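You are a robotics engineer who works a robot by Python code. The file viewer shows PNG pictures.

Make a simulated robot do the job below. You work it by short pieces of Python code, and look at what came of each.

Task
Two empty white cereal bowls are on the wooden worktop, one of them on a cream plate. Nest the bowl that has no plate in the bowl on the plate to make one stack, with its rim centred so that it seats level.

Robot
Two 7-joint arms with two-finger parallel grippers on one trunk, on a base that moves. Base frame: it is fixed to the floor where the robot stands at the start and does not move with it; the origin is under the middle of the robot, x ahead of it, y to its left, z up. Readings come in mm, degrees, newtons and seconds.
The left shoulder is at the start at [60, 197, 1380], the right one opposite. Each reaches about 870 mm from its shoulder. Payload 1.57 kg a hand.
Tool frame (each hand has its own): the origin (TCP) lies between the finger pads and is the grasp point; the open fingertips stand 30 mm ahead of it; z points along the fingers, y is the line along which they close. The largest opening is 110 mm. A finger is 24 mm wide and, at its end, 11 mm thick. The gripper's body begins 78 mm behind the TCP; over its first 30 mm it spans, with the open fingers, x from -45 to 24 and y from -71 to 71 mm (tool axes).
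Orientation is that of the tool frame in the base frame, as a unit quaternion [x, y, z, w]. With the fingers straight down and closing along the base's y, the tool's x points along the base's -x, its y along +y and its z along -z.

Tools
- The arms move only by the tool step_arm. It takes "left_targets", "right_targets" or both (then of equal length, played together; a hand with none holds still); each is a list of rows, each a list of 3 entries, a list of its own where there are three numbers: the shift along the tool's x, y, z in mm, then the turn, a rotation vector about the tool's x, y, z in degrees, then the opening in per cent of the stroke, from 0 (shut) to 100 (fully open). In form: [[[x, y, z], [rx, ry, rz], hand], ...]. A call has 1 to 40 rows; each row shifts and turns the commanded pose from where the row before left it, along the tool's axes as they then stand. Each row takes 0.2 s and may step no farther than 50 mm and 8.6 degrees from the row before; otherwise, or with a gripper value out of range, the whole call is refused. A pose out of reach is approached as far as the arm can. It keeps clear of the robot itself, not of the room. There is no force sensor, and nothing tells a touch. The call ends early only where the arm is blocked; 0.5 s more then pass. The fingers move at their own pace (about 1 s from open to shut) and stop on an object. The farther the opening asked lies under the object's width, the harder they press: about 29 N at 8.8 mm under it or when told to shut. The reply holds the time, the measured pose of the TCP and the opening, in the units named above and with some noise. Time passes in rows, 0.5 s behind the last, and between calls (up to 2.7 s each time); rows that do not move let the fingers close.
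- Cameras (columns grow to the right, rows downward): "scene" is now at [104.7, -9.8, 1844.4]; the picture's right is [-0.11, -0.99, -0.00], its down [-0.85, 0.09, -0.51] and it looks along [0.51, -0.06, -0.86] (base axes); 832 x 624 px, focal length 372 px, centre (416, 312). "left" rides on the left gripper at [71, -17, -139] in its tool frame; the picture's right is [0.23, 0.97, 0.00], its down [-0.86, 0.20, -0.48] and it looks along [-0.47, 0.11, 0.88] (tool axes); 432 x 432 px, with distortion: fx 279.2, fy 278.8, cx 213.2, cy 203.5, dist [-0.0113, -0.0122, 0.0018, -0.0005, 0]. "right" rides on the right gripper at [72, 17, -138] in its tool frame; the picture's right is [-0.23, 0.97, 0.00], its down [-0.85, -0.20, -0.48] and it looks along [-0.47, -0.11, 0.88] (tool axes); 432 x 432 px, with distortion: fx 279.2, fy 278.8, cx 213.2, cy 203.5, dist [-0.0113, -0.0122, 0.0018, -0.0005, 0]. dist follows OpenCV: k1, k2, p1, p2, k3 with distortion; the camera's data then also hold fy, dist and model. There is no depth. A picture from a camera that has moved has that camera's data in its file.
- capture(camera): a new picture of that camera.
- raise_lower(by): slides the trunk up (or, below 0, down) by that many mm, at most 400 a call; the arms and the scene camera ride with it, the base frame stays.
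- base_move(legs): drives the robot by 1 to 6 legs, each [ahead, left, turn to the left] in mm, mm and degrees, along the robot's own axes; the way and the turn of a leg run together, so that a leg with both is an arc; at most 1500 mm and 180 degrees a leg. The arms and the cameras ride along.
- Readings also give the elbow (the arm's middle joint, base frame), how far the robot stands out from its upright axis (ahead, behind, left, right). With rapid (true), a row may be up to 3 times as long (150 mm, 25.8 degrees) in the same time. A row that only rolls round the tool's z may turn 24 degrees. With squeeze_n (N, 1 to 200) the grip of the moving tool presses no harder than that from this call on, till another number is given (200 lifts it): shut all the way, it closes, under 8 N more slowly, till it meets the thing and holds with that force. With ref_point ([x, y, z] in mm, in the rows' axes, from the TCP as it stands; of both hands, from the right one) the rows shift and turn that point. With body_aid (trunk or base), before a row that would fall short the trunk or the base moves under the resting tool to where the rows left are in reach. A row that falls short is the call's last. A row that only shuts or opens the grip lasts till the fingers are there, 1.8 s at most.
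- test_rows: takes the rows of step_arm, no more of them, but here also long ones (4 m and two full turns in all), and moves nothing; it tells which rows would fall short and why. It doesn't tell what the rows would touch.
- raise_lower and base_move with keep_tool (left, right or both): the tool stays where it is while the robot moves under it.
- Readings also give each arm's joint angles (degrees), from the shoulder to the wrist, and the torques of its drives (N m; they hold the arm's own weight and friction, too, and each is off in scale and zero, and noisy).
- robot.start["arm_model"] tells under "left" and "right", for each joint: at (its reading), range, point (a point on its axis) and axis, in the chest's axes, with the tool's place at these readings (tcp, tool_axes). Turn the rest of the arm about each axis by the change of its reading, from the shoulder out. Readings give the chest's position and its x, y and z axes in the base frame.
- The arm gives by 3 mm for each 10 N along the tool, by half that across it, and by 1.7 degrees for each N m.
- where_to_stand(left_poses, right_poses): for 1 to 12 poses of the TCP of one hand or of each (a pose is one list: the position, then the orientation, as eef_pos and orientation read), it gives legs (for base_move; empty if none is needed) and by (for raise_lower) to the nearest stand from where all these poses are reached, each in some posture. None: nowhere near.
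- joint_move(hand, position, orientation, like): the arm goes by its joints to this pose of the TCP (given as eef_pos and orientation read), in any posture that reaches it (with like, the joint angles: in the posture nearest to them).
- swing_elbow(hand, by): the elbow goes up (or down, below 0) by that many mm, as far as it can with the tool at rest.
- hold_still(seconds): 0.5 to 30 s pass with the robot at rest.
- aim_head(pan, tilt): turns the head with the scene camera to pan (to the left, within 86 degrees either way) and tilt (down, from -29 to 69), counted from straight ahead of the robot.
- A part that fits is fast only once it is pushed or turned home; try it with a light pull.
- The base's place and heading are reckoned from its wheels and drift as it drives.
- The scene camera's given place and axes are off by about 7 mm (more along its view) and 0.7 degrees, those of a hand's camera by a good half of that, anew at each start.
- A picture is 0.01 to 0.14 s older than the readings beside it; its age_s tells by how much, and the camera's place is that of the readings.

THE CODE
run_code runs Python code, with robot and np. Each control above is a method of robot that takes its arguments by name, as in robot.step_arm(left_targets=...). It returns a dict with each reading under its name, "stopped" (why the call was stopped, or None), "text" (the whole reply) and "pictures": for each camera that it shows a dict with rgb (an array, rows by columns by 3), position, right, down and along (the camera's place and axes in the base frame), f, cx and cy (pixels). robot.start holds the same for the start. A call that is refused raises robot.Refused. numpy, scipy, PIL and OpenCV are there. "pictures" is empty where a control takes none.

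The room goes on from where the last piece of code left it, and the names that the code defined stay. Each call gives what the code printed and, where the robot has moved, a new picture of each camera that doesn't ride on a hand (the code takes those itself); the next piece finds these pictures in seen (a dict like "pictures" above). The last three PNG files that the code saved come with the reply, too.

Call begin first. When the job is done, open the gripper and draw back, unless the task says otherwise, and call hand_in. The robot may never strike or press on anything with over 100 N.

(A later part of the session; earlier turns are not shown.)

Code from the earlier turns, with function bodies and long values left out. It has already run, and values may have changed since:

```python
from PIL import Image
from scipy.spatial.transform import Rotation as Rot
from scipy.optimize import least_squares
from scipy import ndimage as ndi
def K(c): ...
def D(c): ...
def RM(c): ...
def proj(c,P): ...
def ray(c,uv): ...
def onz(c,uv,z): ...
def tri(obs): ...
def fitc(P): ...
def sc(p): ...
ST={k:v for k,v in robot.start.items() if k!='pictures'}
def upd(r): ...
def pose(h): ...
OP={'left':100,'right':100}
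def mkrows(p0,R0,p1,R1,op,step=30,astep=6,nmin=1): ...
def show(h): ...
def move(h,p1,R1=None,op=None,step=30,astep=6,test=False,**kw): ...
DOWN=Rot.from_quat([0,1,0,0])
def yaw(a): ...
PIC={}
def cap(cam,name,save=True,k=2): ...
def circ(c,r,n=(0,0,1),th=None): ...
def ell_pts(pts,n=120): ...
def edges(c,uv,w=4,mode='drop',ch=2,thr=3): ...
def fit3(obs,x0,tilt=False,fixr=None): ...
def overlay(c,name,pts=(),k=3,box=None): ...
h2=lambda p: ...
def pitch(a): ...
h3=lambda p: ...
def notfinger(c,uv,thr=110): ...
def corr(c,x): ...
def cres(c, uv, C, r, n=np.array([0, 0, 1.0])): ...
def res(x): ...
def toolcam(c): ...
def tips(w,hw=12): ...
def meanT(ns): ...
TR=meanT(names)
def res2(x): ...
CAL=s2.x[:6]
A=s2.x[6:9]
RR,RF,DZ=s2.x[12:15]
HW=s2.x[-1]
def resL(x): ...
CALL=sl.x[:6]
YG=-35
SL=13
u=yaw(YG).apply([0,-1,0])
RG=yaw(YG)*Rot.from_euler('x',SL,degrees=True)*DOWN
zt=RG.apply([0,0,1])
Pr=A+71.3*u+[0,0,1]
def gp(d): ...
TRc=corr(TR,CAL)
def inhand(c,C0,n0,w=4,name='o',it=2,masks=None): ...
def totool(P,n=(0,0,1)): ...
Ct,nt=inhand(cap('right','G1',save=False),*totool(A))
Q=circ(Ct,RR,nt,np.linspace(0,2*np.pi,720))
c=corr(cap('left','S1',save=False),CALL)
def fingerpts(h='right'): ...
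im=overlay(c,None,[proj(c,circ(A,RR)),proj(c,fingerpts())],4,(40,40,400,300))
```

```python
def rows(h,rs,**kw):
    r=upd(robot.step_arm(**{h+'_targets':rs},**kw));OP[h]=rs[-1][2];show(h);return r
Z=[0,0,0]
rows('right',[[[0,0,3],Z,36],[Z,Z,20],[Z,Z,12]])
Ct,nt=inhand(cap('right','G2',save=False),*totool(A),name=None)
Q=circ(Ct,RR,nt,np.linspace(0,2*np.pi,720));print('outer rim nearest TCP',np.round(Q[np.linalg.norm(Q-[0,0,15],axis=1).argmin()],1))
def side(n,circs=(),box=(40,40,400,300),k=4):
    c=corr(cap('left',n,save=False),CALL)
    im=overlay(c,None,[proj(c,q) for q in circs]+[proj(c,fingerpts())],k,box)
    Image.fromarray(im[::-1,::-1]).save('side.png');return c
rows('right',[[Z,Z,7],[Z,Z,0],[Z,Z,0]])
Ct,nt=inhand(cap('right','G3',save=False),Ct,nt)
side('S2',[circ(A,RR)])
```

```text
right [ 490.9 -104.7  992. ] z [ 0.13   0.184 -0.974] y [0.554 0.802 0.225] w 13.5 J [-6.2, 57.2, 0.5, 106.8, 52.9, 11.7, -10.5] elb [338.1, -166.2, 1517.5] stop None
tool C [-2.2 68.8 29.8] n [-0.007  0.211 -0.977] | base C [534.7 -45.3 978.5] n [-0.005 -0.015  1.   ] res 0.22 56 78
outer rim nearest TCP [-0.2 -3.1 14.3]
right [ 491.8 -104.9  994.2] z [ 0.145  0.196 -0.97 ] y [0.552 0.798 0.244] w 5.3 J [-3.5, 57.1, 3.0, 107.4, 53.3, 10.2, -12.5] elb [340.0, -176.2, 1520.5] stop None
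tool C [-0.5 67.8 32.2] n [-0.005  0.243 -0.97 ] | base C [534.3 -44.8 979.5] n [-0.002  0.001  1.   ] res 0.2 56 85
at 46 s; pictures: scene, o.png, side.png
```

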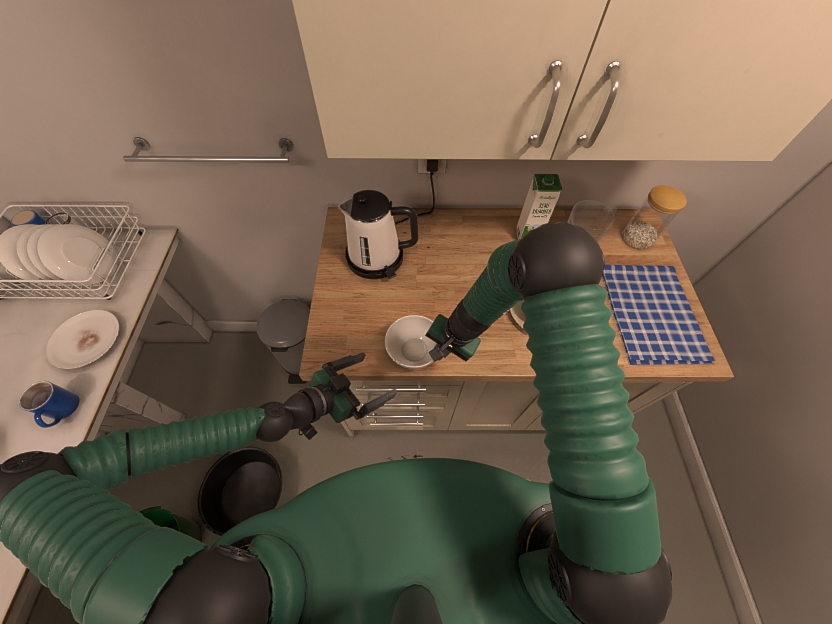

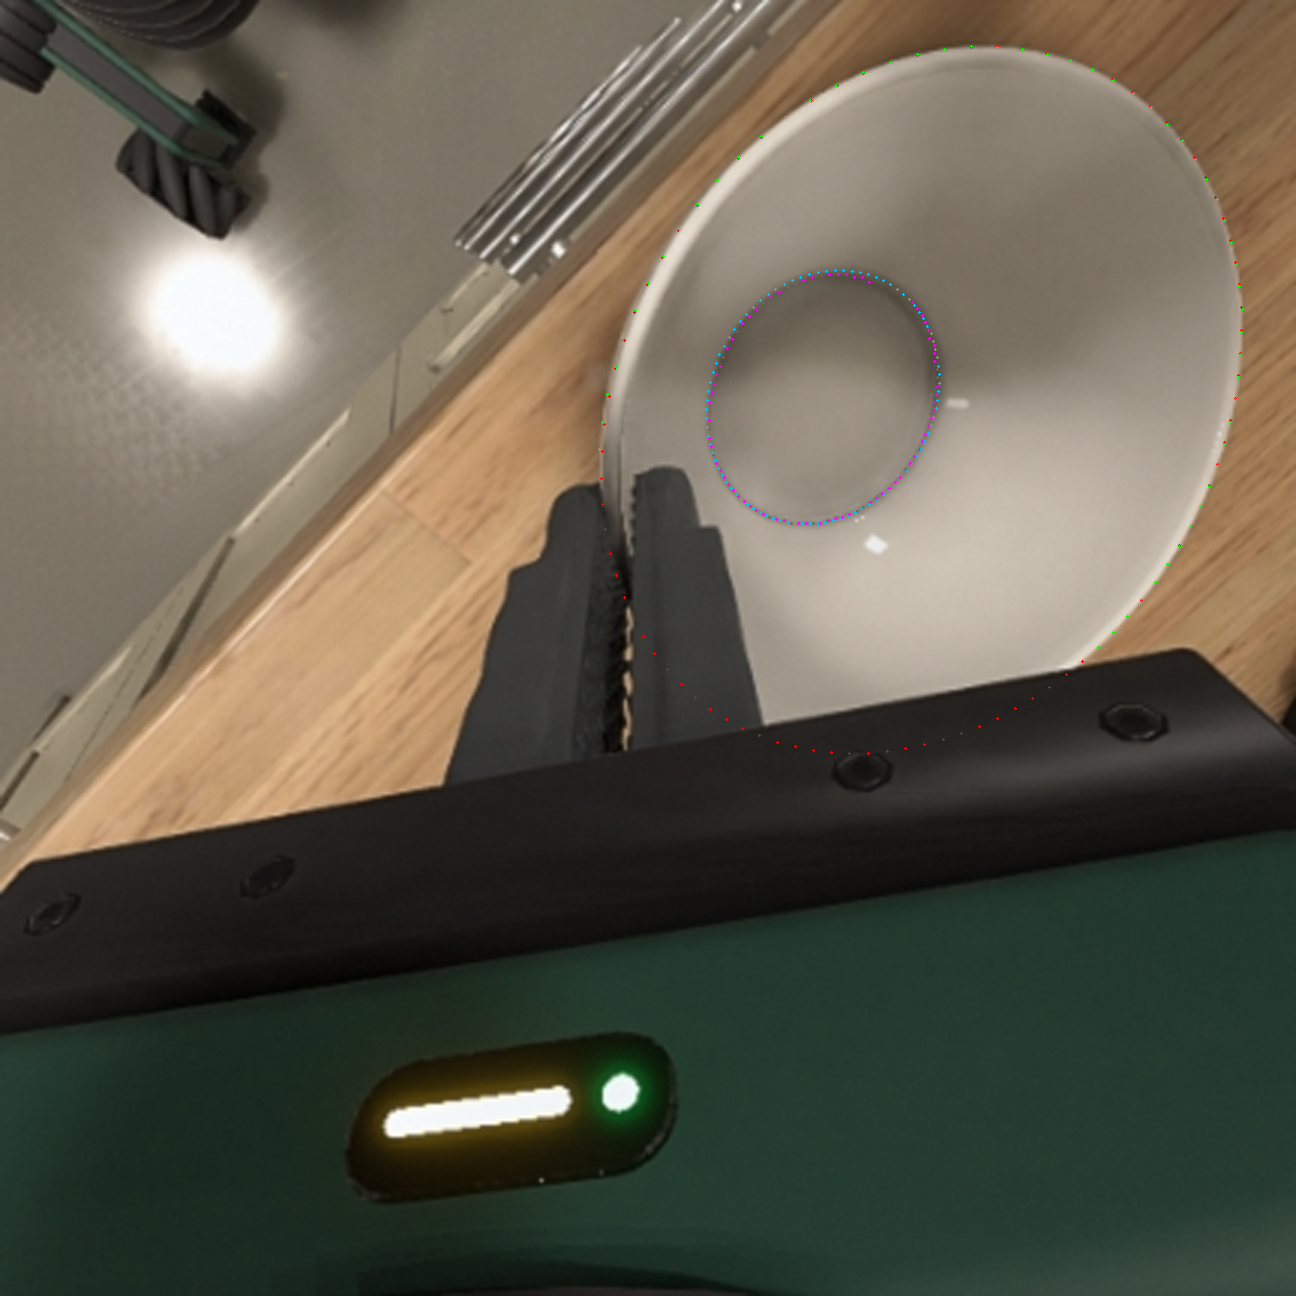

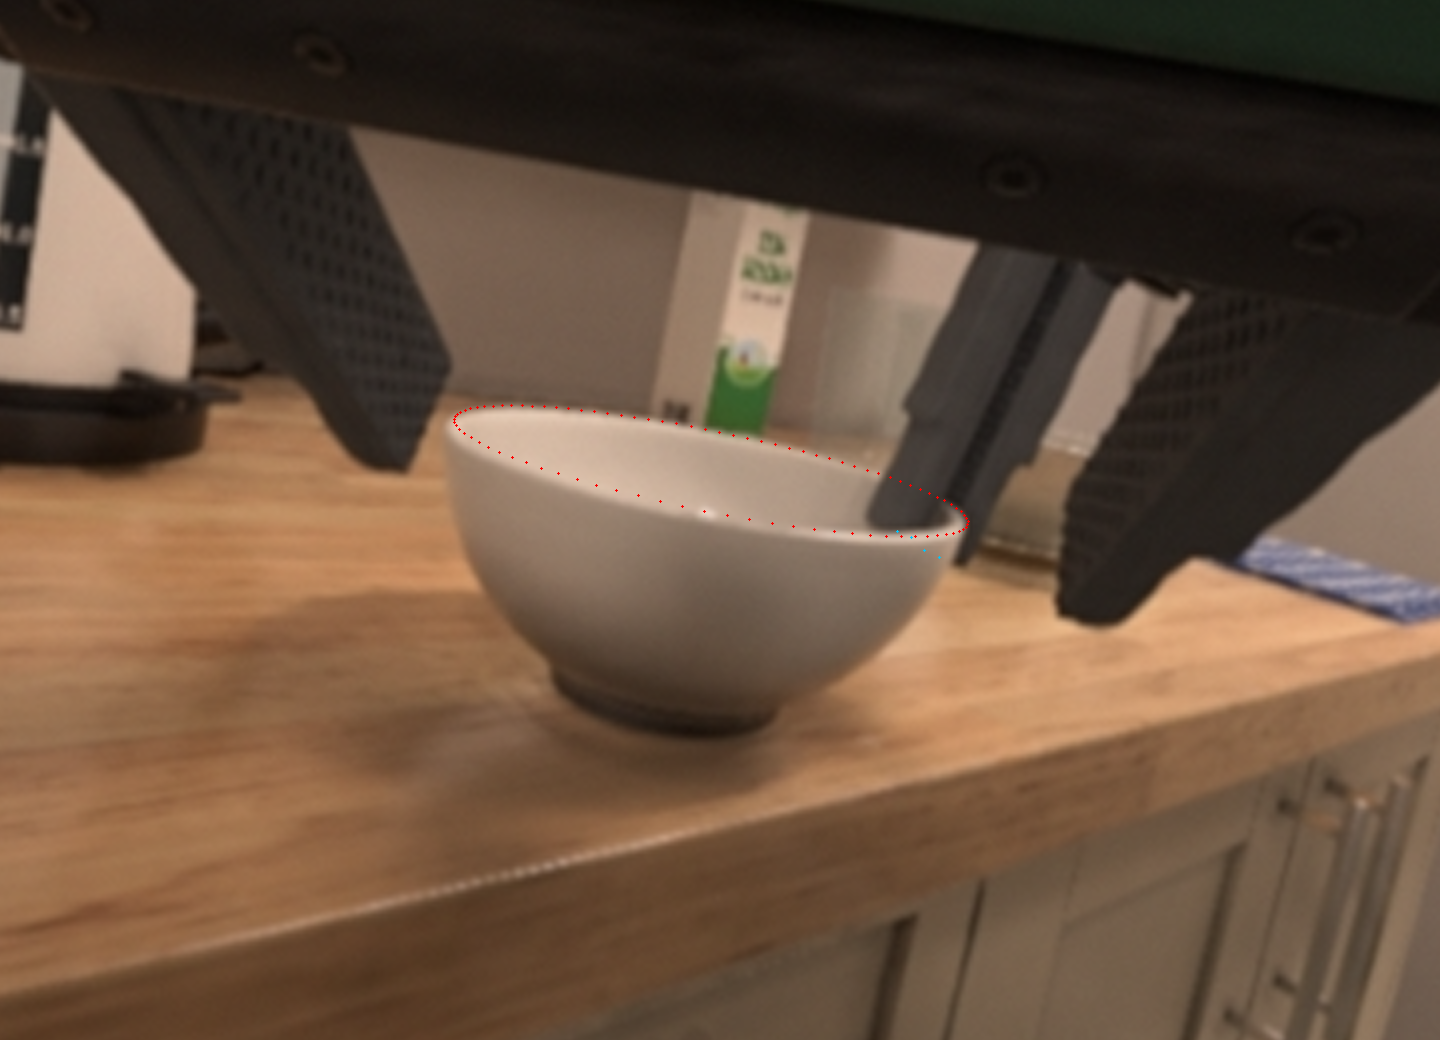

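```python
p,R=pose('right');move('right',p+[0,0,15],step=3)
Ct,nt=inhand(cap('right','G4',save=False),Ct,nt,w=8,it=3)
p,R=pose('right');side('S3',[circ(p+R.apply(Ct),RR,R.apply(nt))])
```

```text
right [ 491.8 -105.1 1008. ] z [ 0.136  0.184 -0.973] y [0.551 0.802 0.229] w 8.6 J [-6.8, 54.5, -0.3, 108.4, 52.5, 12.7, -9.7] elb [332.6, -164.8, 1531.8] stop None
tool C [ 0.8 67.9 34.9] n [ 0.057  0.242 -0.969] | base C [533.4 -43.7 989.6] n [-0.045  0.048  0.998] res 0.44 30 40
at 48 s; pictures: scene, o.png, side.png
```

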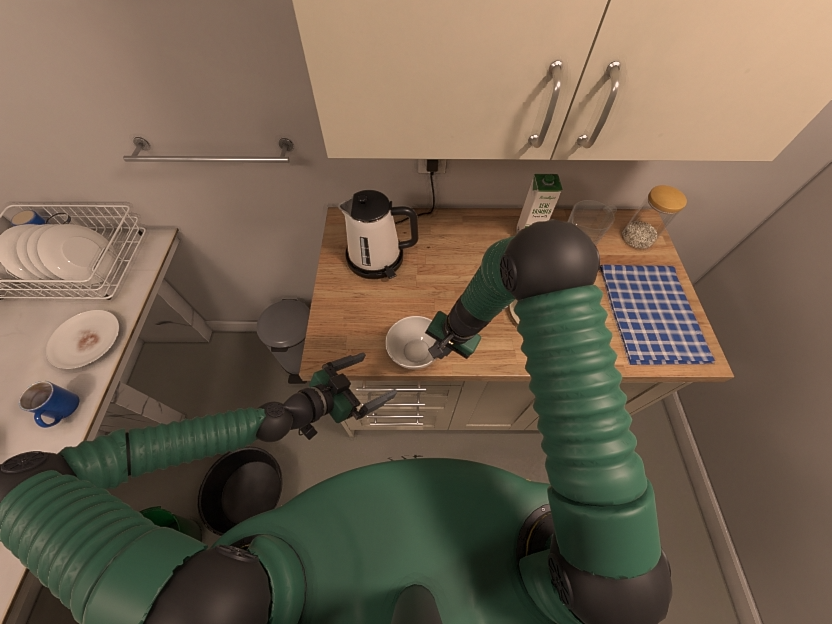

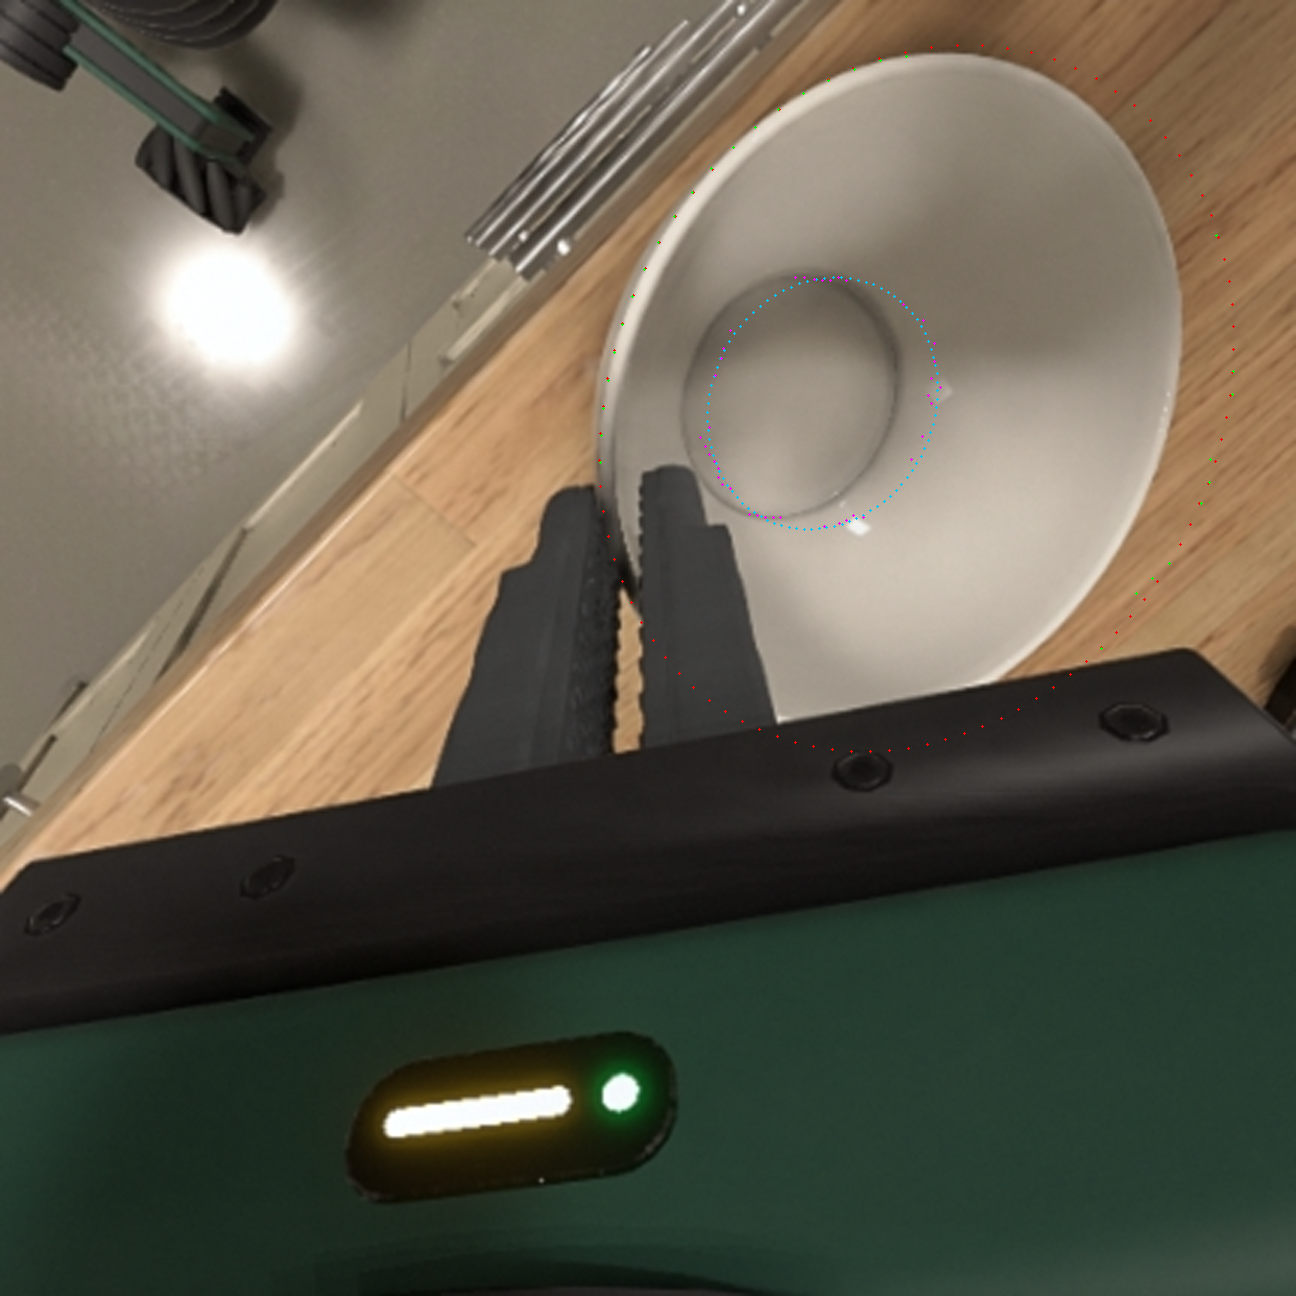

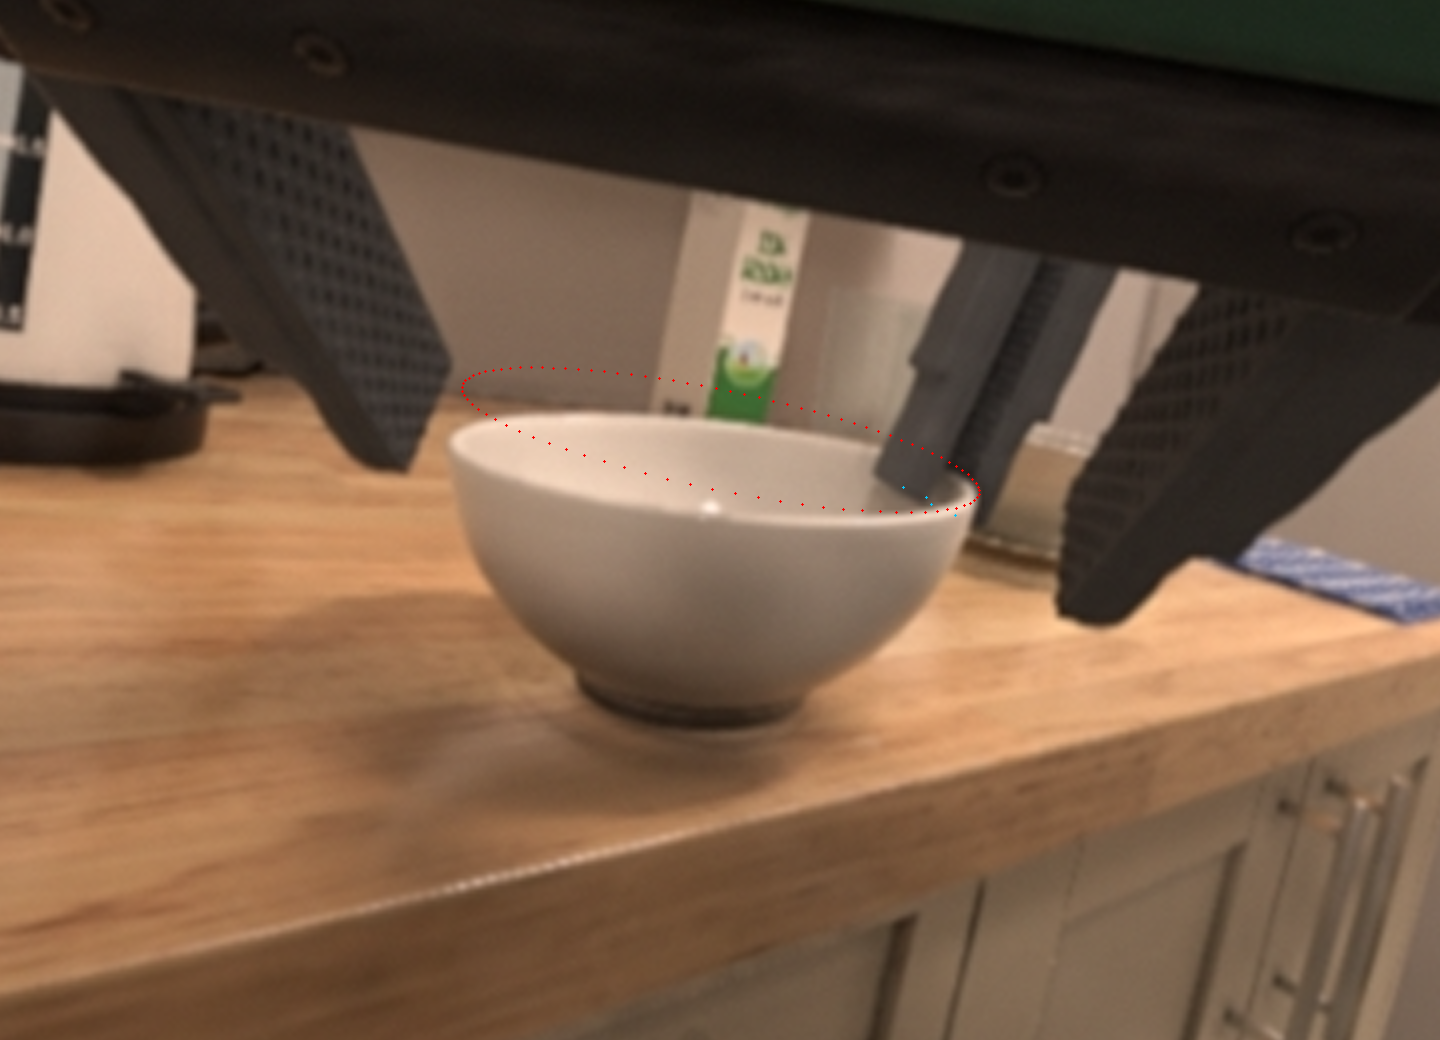

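```python
def fitpts(rim,flo,C0,n0):
    t=TRc;n=np.array(n0,float)
    def f(x):
        m=Rot.from_rotvec(np.r_[x[3:5],0]).apply(n)
        return np.r_[cres(t,rim,x[:3],RR,m),cres(t,flo,x[:3]-DZ*m,RF,m)]
    q=least_squares(f,np.r_[C0,0,0]);return q.x[:3],Rot.from_rotvec(np.r_[q.x[3:5],0]).apply(n)
C1,n1=fitpts(h3([(945,53),(1183,330),(1090,600),(597,430),(700,175),(1110,130)]),h3([(800,272),(900,365),(770,518),(683,410)]),Ct,nt)
C1,n1=inhand(PIC['G4'],C1,n1,w=3,name=None)
Q=circ(C1,RR,n1,np.linspace(0,2*np.pi,720));print('outer rim nearest TCP',np.round(Q[np.linalg.norm(Q-[0,0,15],axis=1).argmin()],1))
print(ST['right_joint torques'])
r=upd(robot.hold_still(seconds=1));show('right');print(ST['right_joint torques'])
C1,n1=inhand(cap('right','G5',save=False),C1,n1,w=3,name=None)
p,R=pose('right');c=side('S4',[circ(p+R.apply(C1),RR,R.apply(n1))],box=(140,130,320,260),k=8)
```

```text
tool C [ 0.3 65.7 42.3] n [ 0.005  0.328 -0.945] | base C [533.5 -44.4 981.9] n [0.048 0.092 0.995] res 0.28 60 77
outer rim nearest TCP [-0.1 -3.8 18.2]
[0.64, -15.98, 0.19, -2.4, 0.15, 0.32, 0.0]
right [ 491.1 -105.3 1007.2] z [ 0.134  0.183 -0.974] y [0.552 0.803 0.227] w 5.4 J [-7.3, 54.7, -0.8, 108.2, 52.3, 13.0, -9.3] elb [330.6, -162.5, 1530.9] stop None
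[0.47, -17.19, -0.2, -2.29, 0.17, 0.18, 0.03]
tool C [-0.2 68.1 46.6] n [ 0.027  0.316 -0.948] | base C [535.1 -42.2 977.3] n [0.025 0.095 0.995] res 0.33 28 90
at 49 s; pictures: scene, side.png
```

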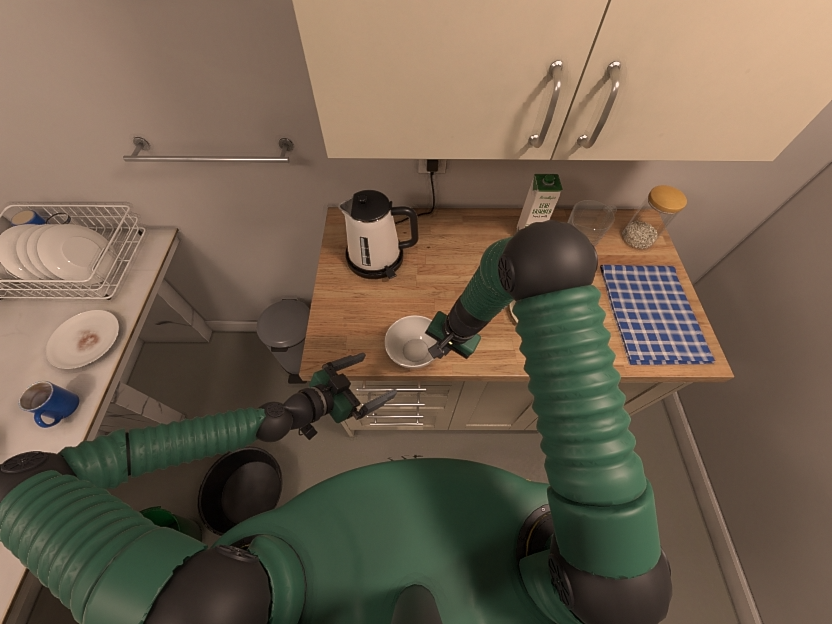

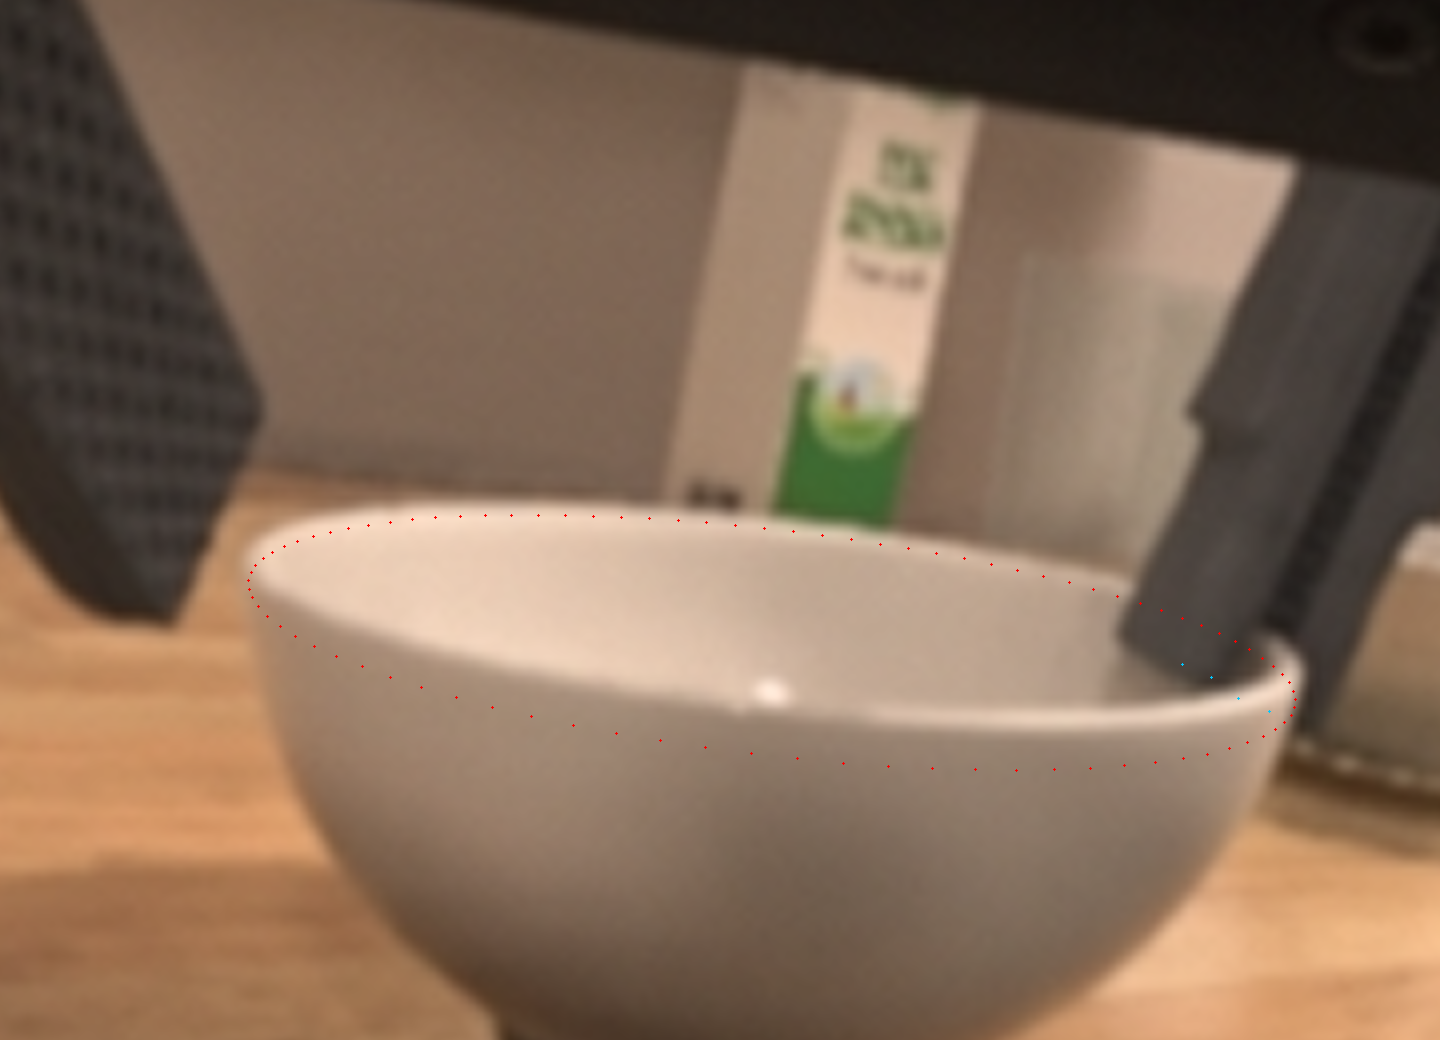

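```python
for i in range(3):
    r=upd(robot.hold_still(seconds=.5));print(ST['right_gripper_width'],ST['right_eef_pos'])
c=cap('right','G6',save=False)
Image.fromarray(np.hstack([overlay(PIC[n],None,[],3,(130,0,432,280)) for n in('G4','G6')])).save('o.png')
p,R=pose('right');move('right',p+[0,0,-6],step=2)
rows('right',[[Z,Z,12],[Z,Z,30]])
C1,n1=inhand(cap('right','G7',save=False),*totool(A),w=8,it=3,name='o2')
```

```text
5.4 [491.1, -105.3, 1007.2]
5.4 [491.1, -105.3, 1007.2]
5.4 [491.1, -105.3, 1007.2]
right [ 492.6 -106.  1003.9] z [ 0.137  0.192 -0.972] y [0.551 0.8   0.236] w 5.3 J [-5.4, 55.4, 1.1, 108.0, 52.7, 11.8, -10.8] elb [332.2, -170.7, 1528.1] stop None
right [ 491.4 -105.  1000.1] z [ 0.136  0.182 -0.974] y [0.553 0.801 0.227] w 33.2 J [-6.4, 55.5, 0.2, 107.8, 52.5, 12.0, -10.1] elb [334.1, -168.2, 1525.4] stop None
tool C [-0.2 64.9 39.5] n [-0.009  0.216 -0.976] | base C [532.9 -46.  976.4] n [-0.006 -0.01   1.   ] res 0.33 73 63
at 52 s; pictures: scene, o.png, o2.png
```

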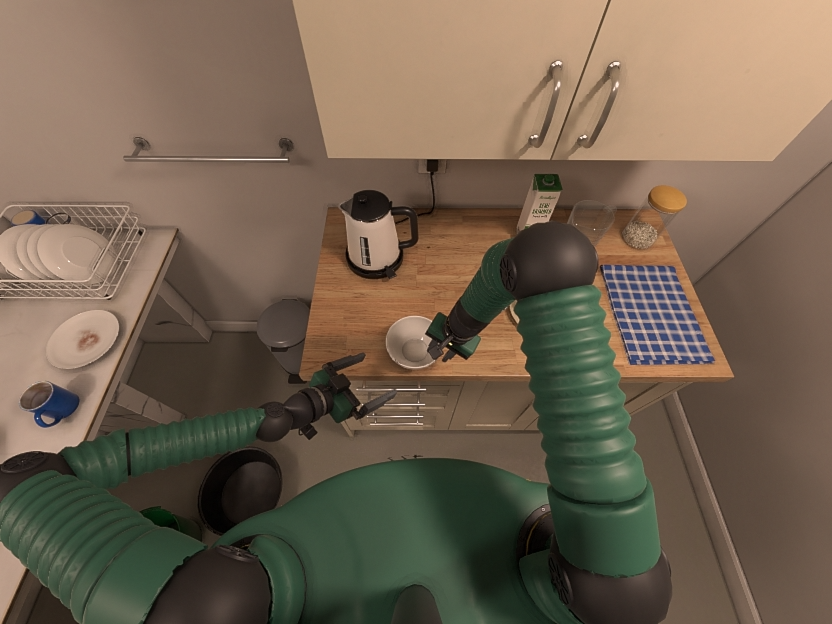

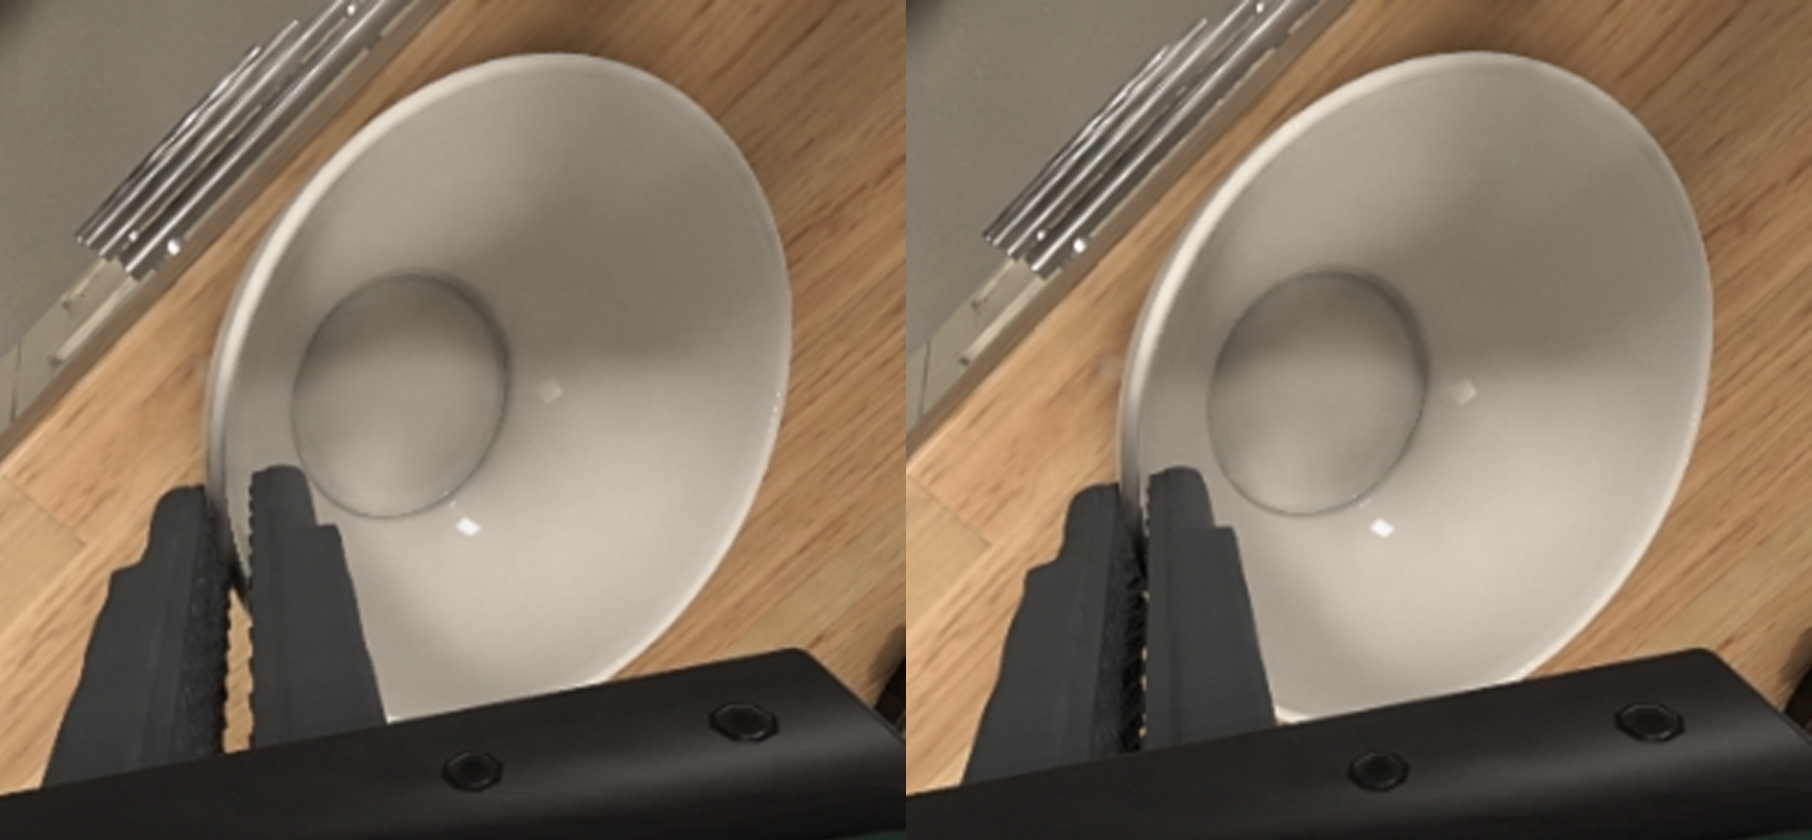

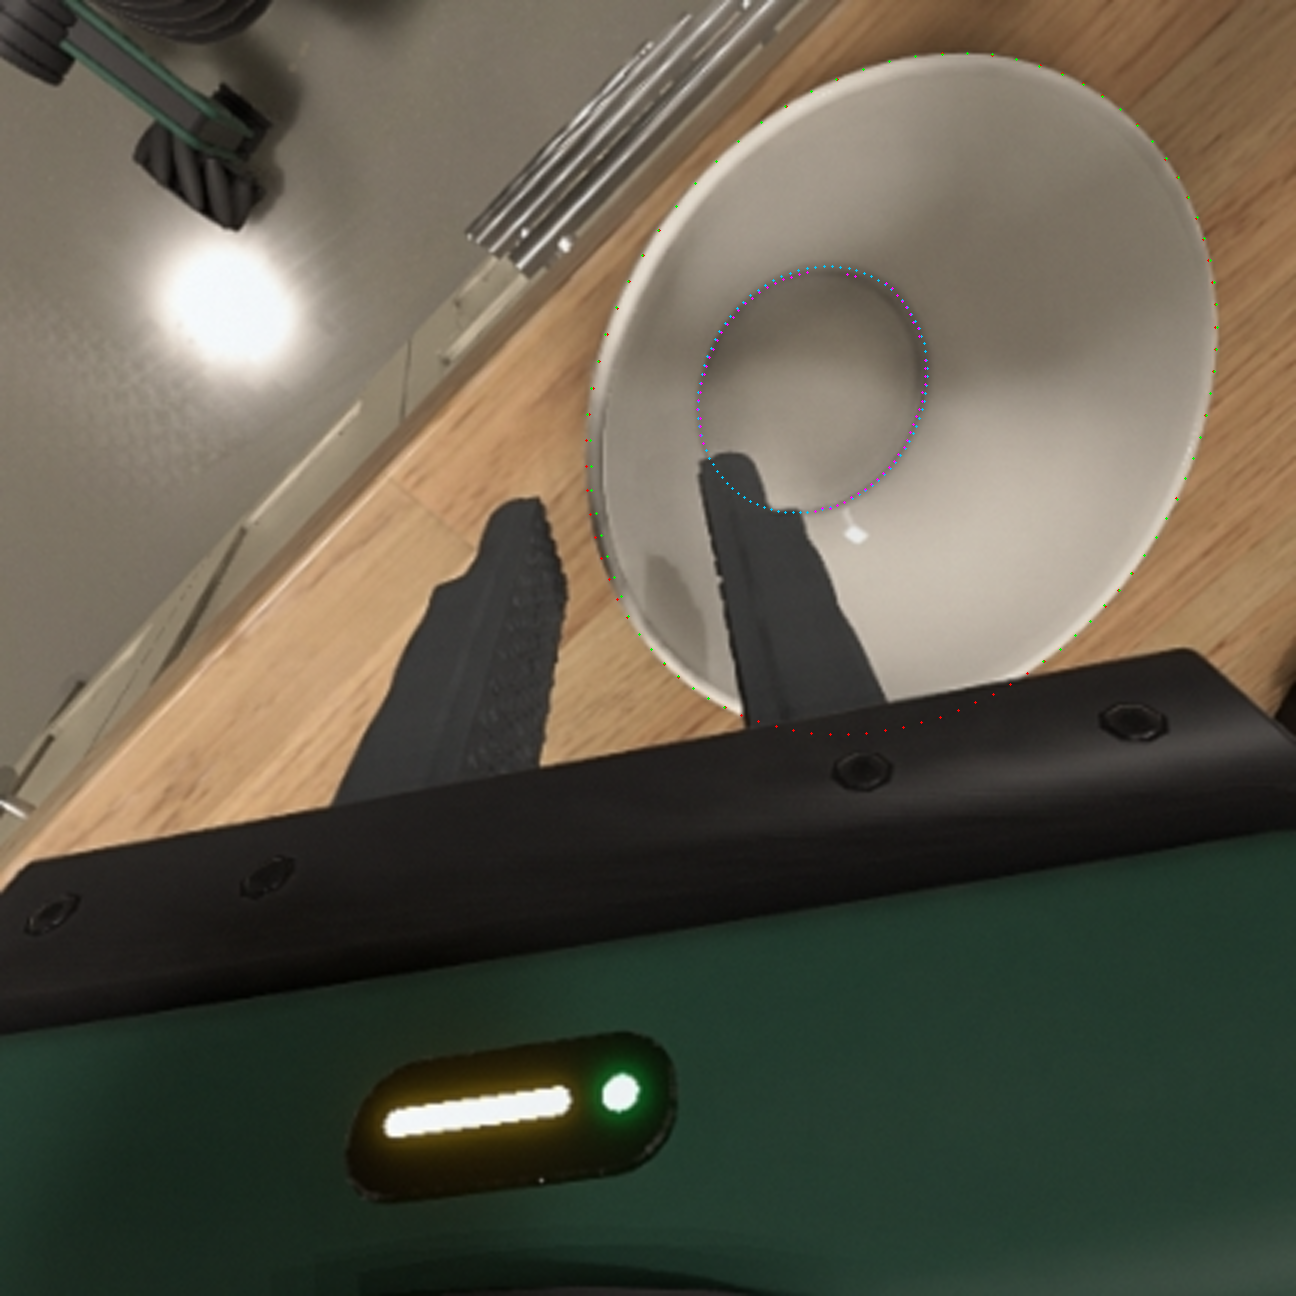

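```python
A2=np.array([533.3,-45.6,978.0])
SL=20;RG=yaw(YG)*Rot.from_euler('x',SL,degrees=True)*DOWN;zt=RG.apply([0,0,1])
Pr=A2+71.3*u
move('right',gp(10),RG,step=4,astep=2)
def rimtool(C,n):
    Q=circ(C,RR,n,np.linspace(0,2*np.pi,720));q=Q[np.linalg.norm(Q-[0,0,10],axis=1).argmin()];print('outer rim nearest TCP',np.round(q,1));return q
Ct,nt=inhand(cap('right','G8',save=False),*totool(A2),name=None,it=3);q=rimtool(Ct,nt)
rows('right',[[[Ct[0]/2,(q[1]+2.4)/2,(q[2]-9)/2],Z,30]]*2+[[Z,Z,15]])
Ct,nt=inhand(cap('right','G9',save=False),*totool(A2),it=3);q=rimtool(Ct,nt)
```

```text
right [ 489.6 -110.5  997.2] z [ 0.195  0.283 -0.939] y [0.539 0.769 0.344] w 33.2 J [13.5, 58.6, 18.2, 111.0, 52.5, 2.5, -22.4] elb [341.0, -253.2, 1514.2] stop None
tool C [ 1.5 66.6 45.3] n [ 0.004  0.331 -0.944] | base C [533.  -45.6 977.5] n [-0.009 -0.011  1.   ] res 0.28 70 58
outer rim nearest TCP [-0.1 -2.8 21. ]
right [ 490.1 -106.7  986. ] z [ 0.193  0.284 -0.939] y [0.541 0.768 0.343] w 16.1 J [13.6, 60.9, 19.0, 109.7, 52.2, 1.3, -22.6] elb [341.1, -254.5, 1503.0] stop None
tool C [-0.3 68.5 34.1] n [ 0.006  0.329 -0.944] | base C [534.  -44.6 977.5] n [-0.009 -0.011  1.   ] res 0.37 58 73
outer rim nearest TCP [-0.  -0.9  9.8]
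at 55 s; pictures: scene, o.png
```

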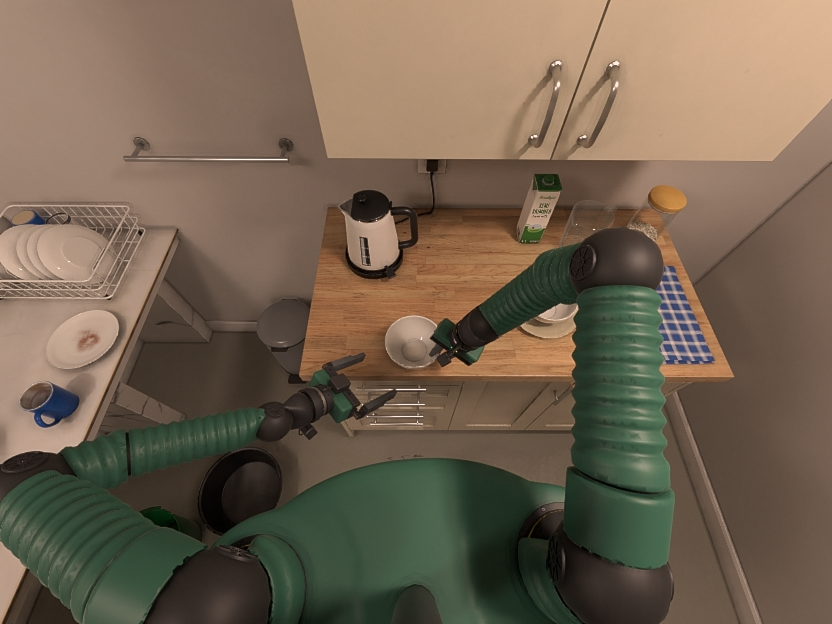

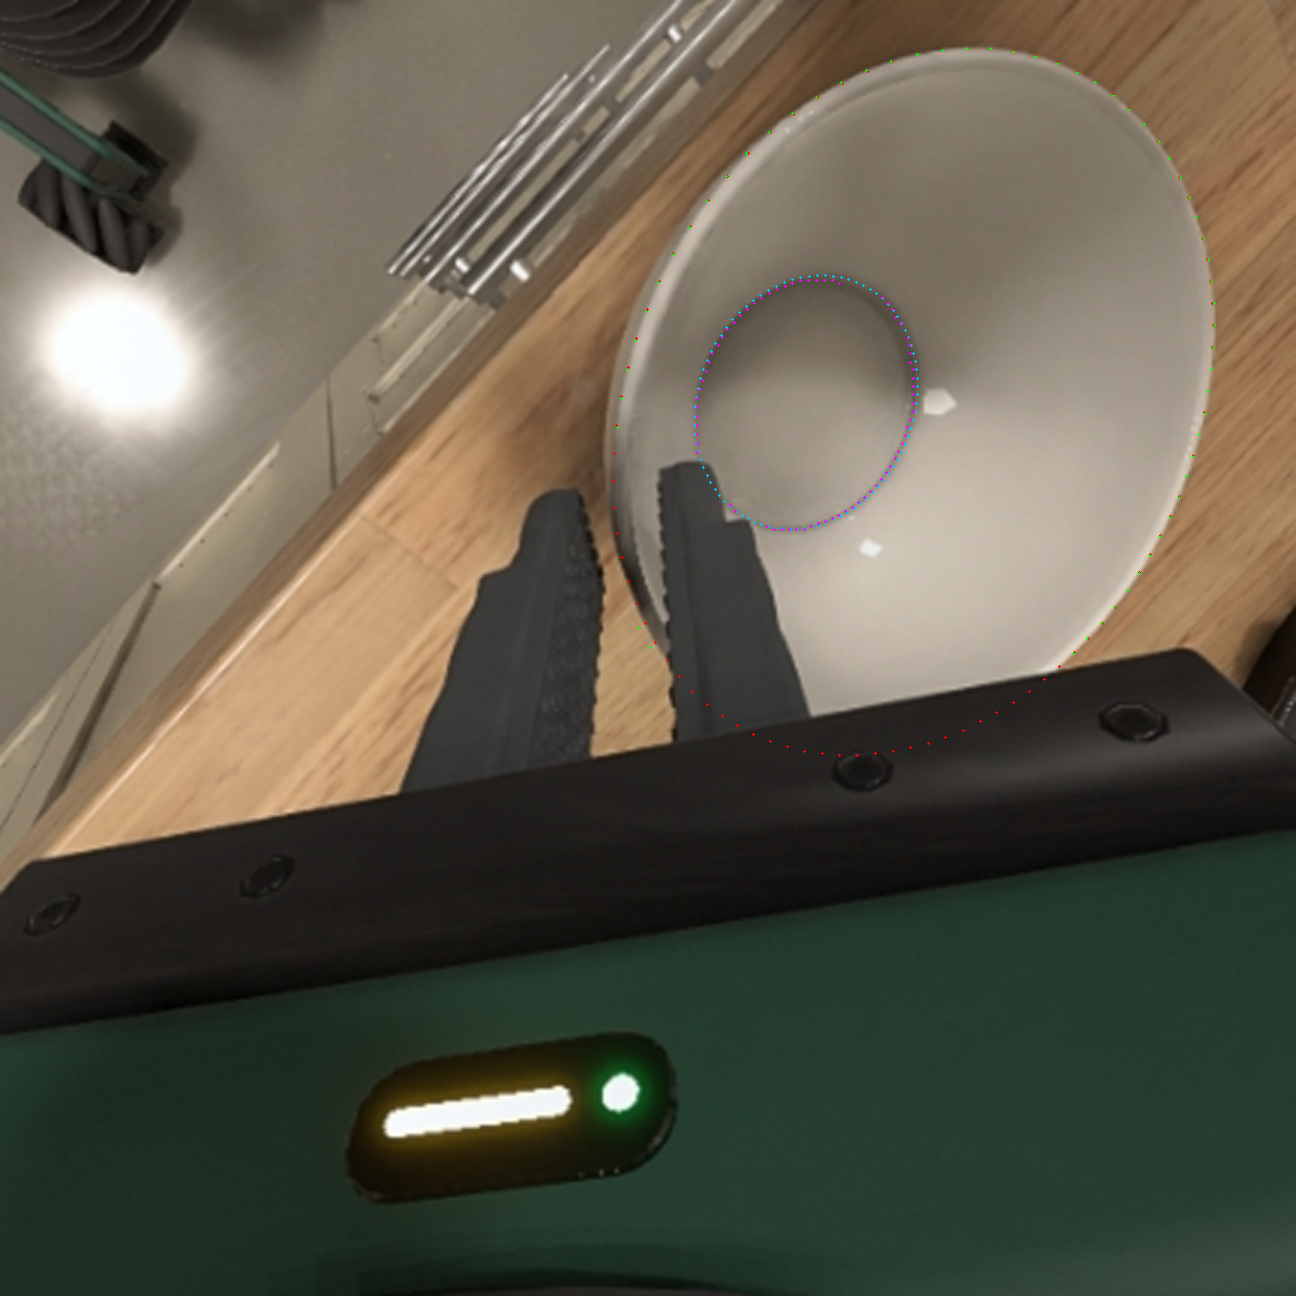

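```python
rows('right',[[[0,1,.8],Z,15],[Z,Z,0],[Z,Z,0],[Z,Z,0]])
Ct,nt=inhand(cap('right','H0',save=False),Ct,nt,name=None,it=3);q=rimtool(Ct,nt)
for i in range(4):
    p,R=pose('right');move('right',p+[0,0,4],step=2)
    Ct,nt=inhand(cap('right','H%d'%(i+1),save=False),Ct,nt,w=6,it=3);q=rimtool(Ct,nt)
p,R=pose('right');c=side('S5',[circ(p+R.apply(Ct),RR,R.apply(nt))])
```

```text
right [ 491.2 -106.5  986.2] z [ 0.189  0.277 -0.942] y [0.542 0.771 0.335] w 4.9 J [12.4, 60.5, 18.0, 109.6, 52.6, 1.8, -22.1] elb [342.7, -247.4, 1503.1] stop None
tool C [-0.2 67.6 32.4] n [ 0.007  0.296 -0.955] | base C [534.1 -45.6 978.3] n [-0.025 -0.033  0.999] res 0.29 54 82
outer rim nearest TCP [ 0.1 -2.7 10.6]
right [ 490.  -106.3  990.6] z [ 0.193  0.276 -0.942] y [0.542 0.77  0.337] w 4.9 J [12.9, 60.0, 18.5, 110.2, 52.5, 1.4, -22.2] elb [342.9, -248.1, 1508.1] stop None
tool C [-0.2 67.6 32.4] n [ 0.006  0.296 -0.955] | base C [533.  -45.4 982.8] n [-0.029 -0.032  0.999] res 0.31 53 82
outer rim nearest TCP [ 0.1 -2.7 10.6]
right [ 490.5 -106.   995.3] z [ 0.192  0.28  -0.941] y [0.541 0.769 0.34 ] w 4.9 J [12.2, 58.9, 17.7, 110.5, 52.8, 2.4, -21.6] elb [341.1, -245.6, 1510.1] stop None
tool C [-0.2 67.6 32.4] n [ 0.007  0.297 -0.955] | base C [533.5 -45.1 987.8] n [-0.028 -0.035  0.999] res 0.31 53 81
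outer rim nearest TCP [ 0.1 -2.7 10.5]
right [ 490.  -105.7  999.2] z [ 0.196  0.279 -0.94 ] y [0.541 0.769 0.341] w 4.9 J [12.5, 58.3, 18.1, 111.1, 52.7, 2.2, -21.6] elb [335.8, -246.4, 1513.3] stop None
tool C [-0.2 67.6 32.5] n [ 0.008  0.297 -0.955] | base C [533.1 -44.7 991.7] n [-0.033 -0.034  0.999] res 0.32 53 81
outer rim nearest TCP [ 0.2 -2.6 10.7]
right [ 491.2 -103.8 1004.3] z [ 0.198  0.278 -0.94 ] y [0.54  0.769 0.341] w 4.9 J [12.1, 57.4, 17.8, 111.5, 52.8, 2.7, -21.3] elb [337.0, -244.0, 1520.6] stop None
tool C [-0.2 67.6 32.5] n [ 0.007  0.297 -0.955] | base C [534.3 -42.9 996.8] n [-0.034 -0.033  0.999] res 0.31 53 81
outer rim nearest TCP [ 0.1 -2.6 10.7]
at 60 s; pictures: scene, o.png, side.png
```

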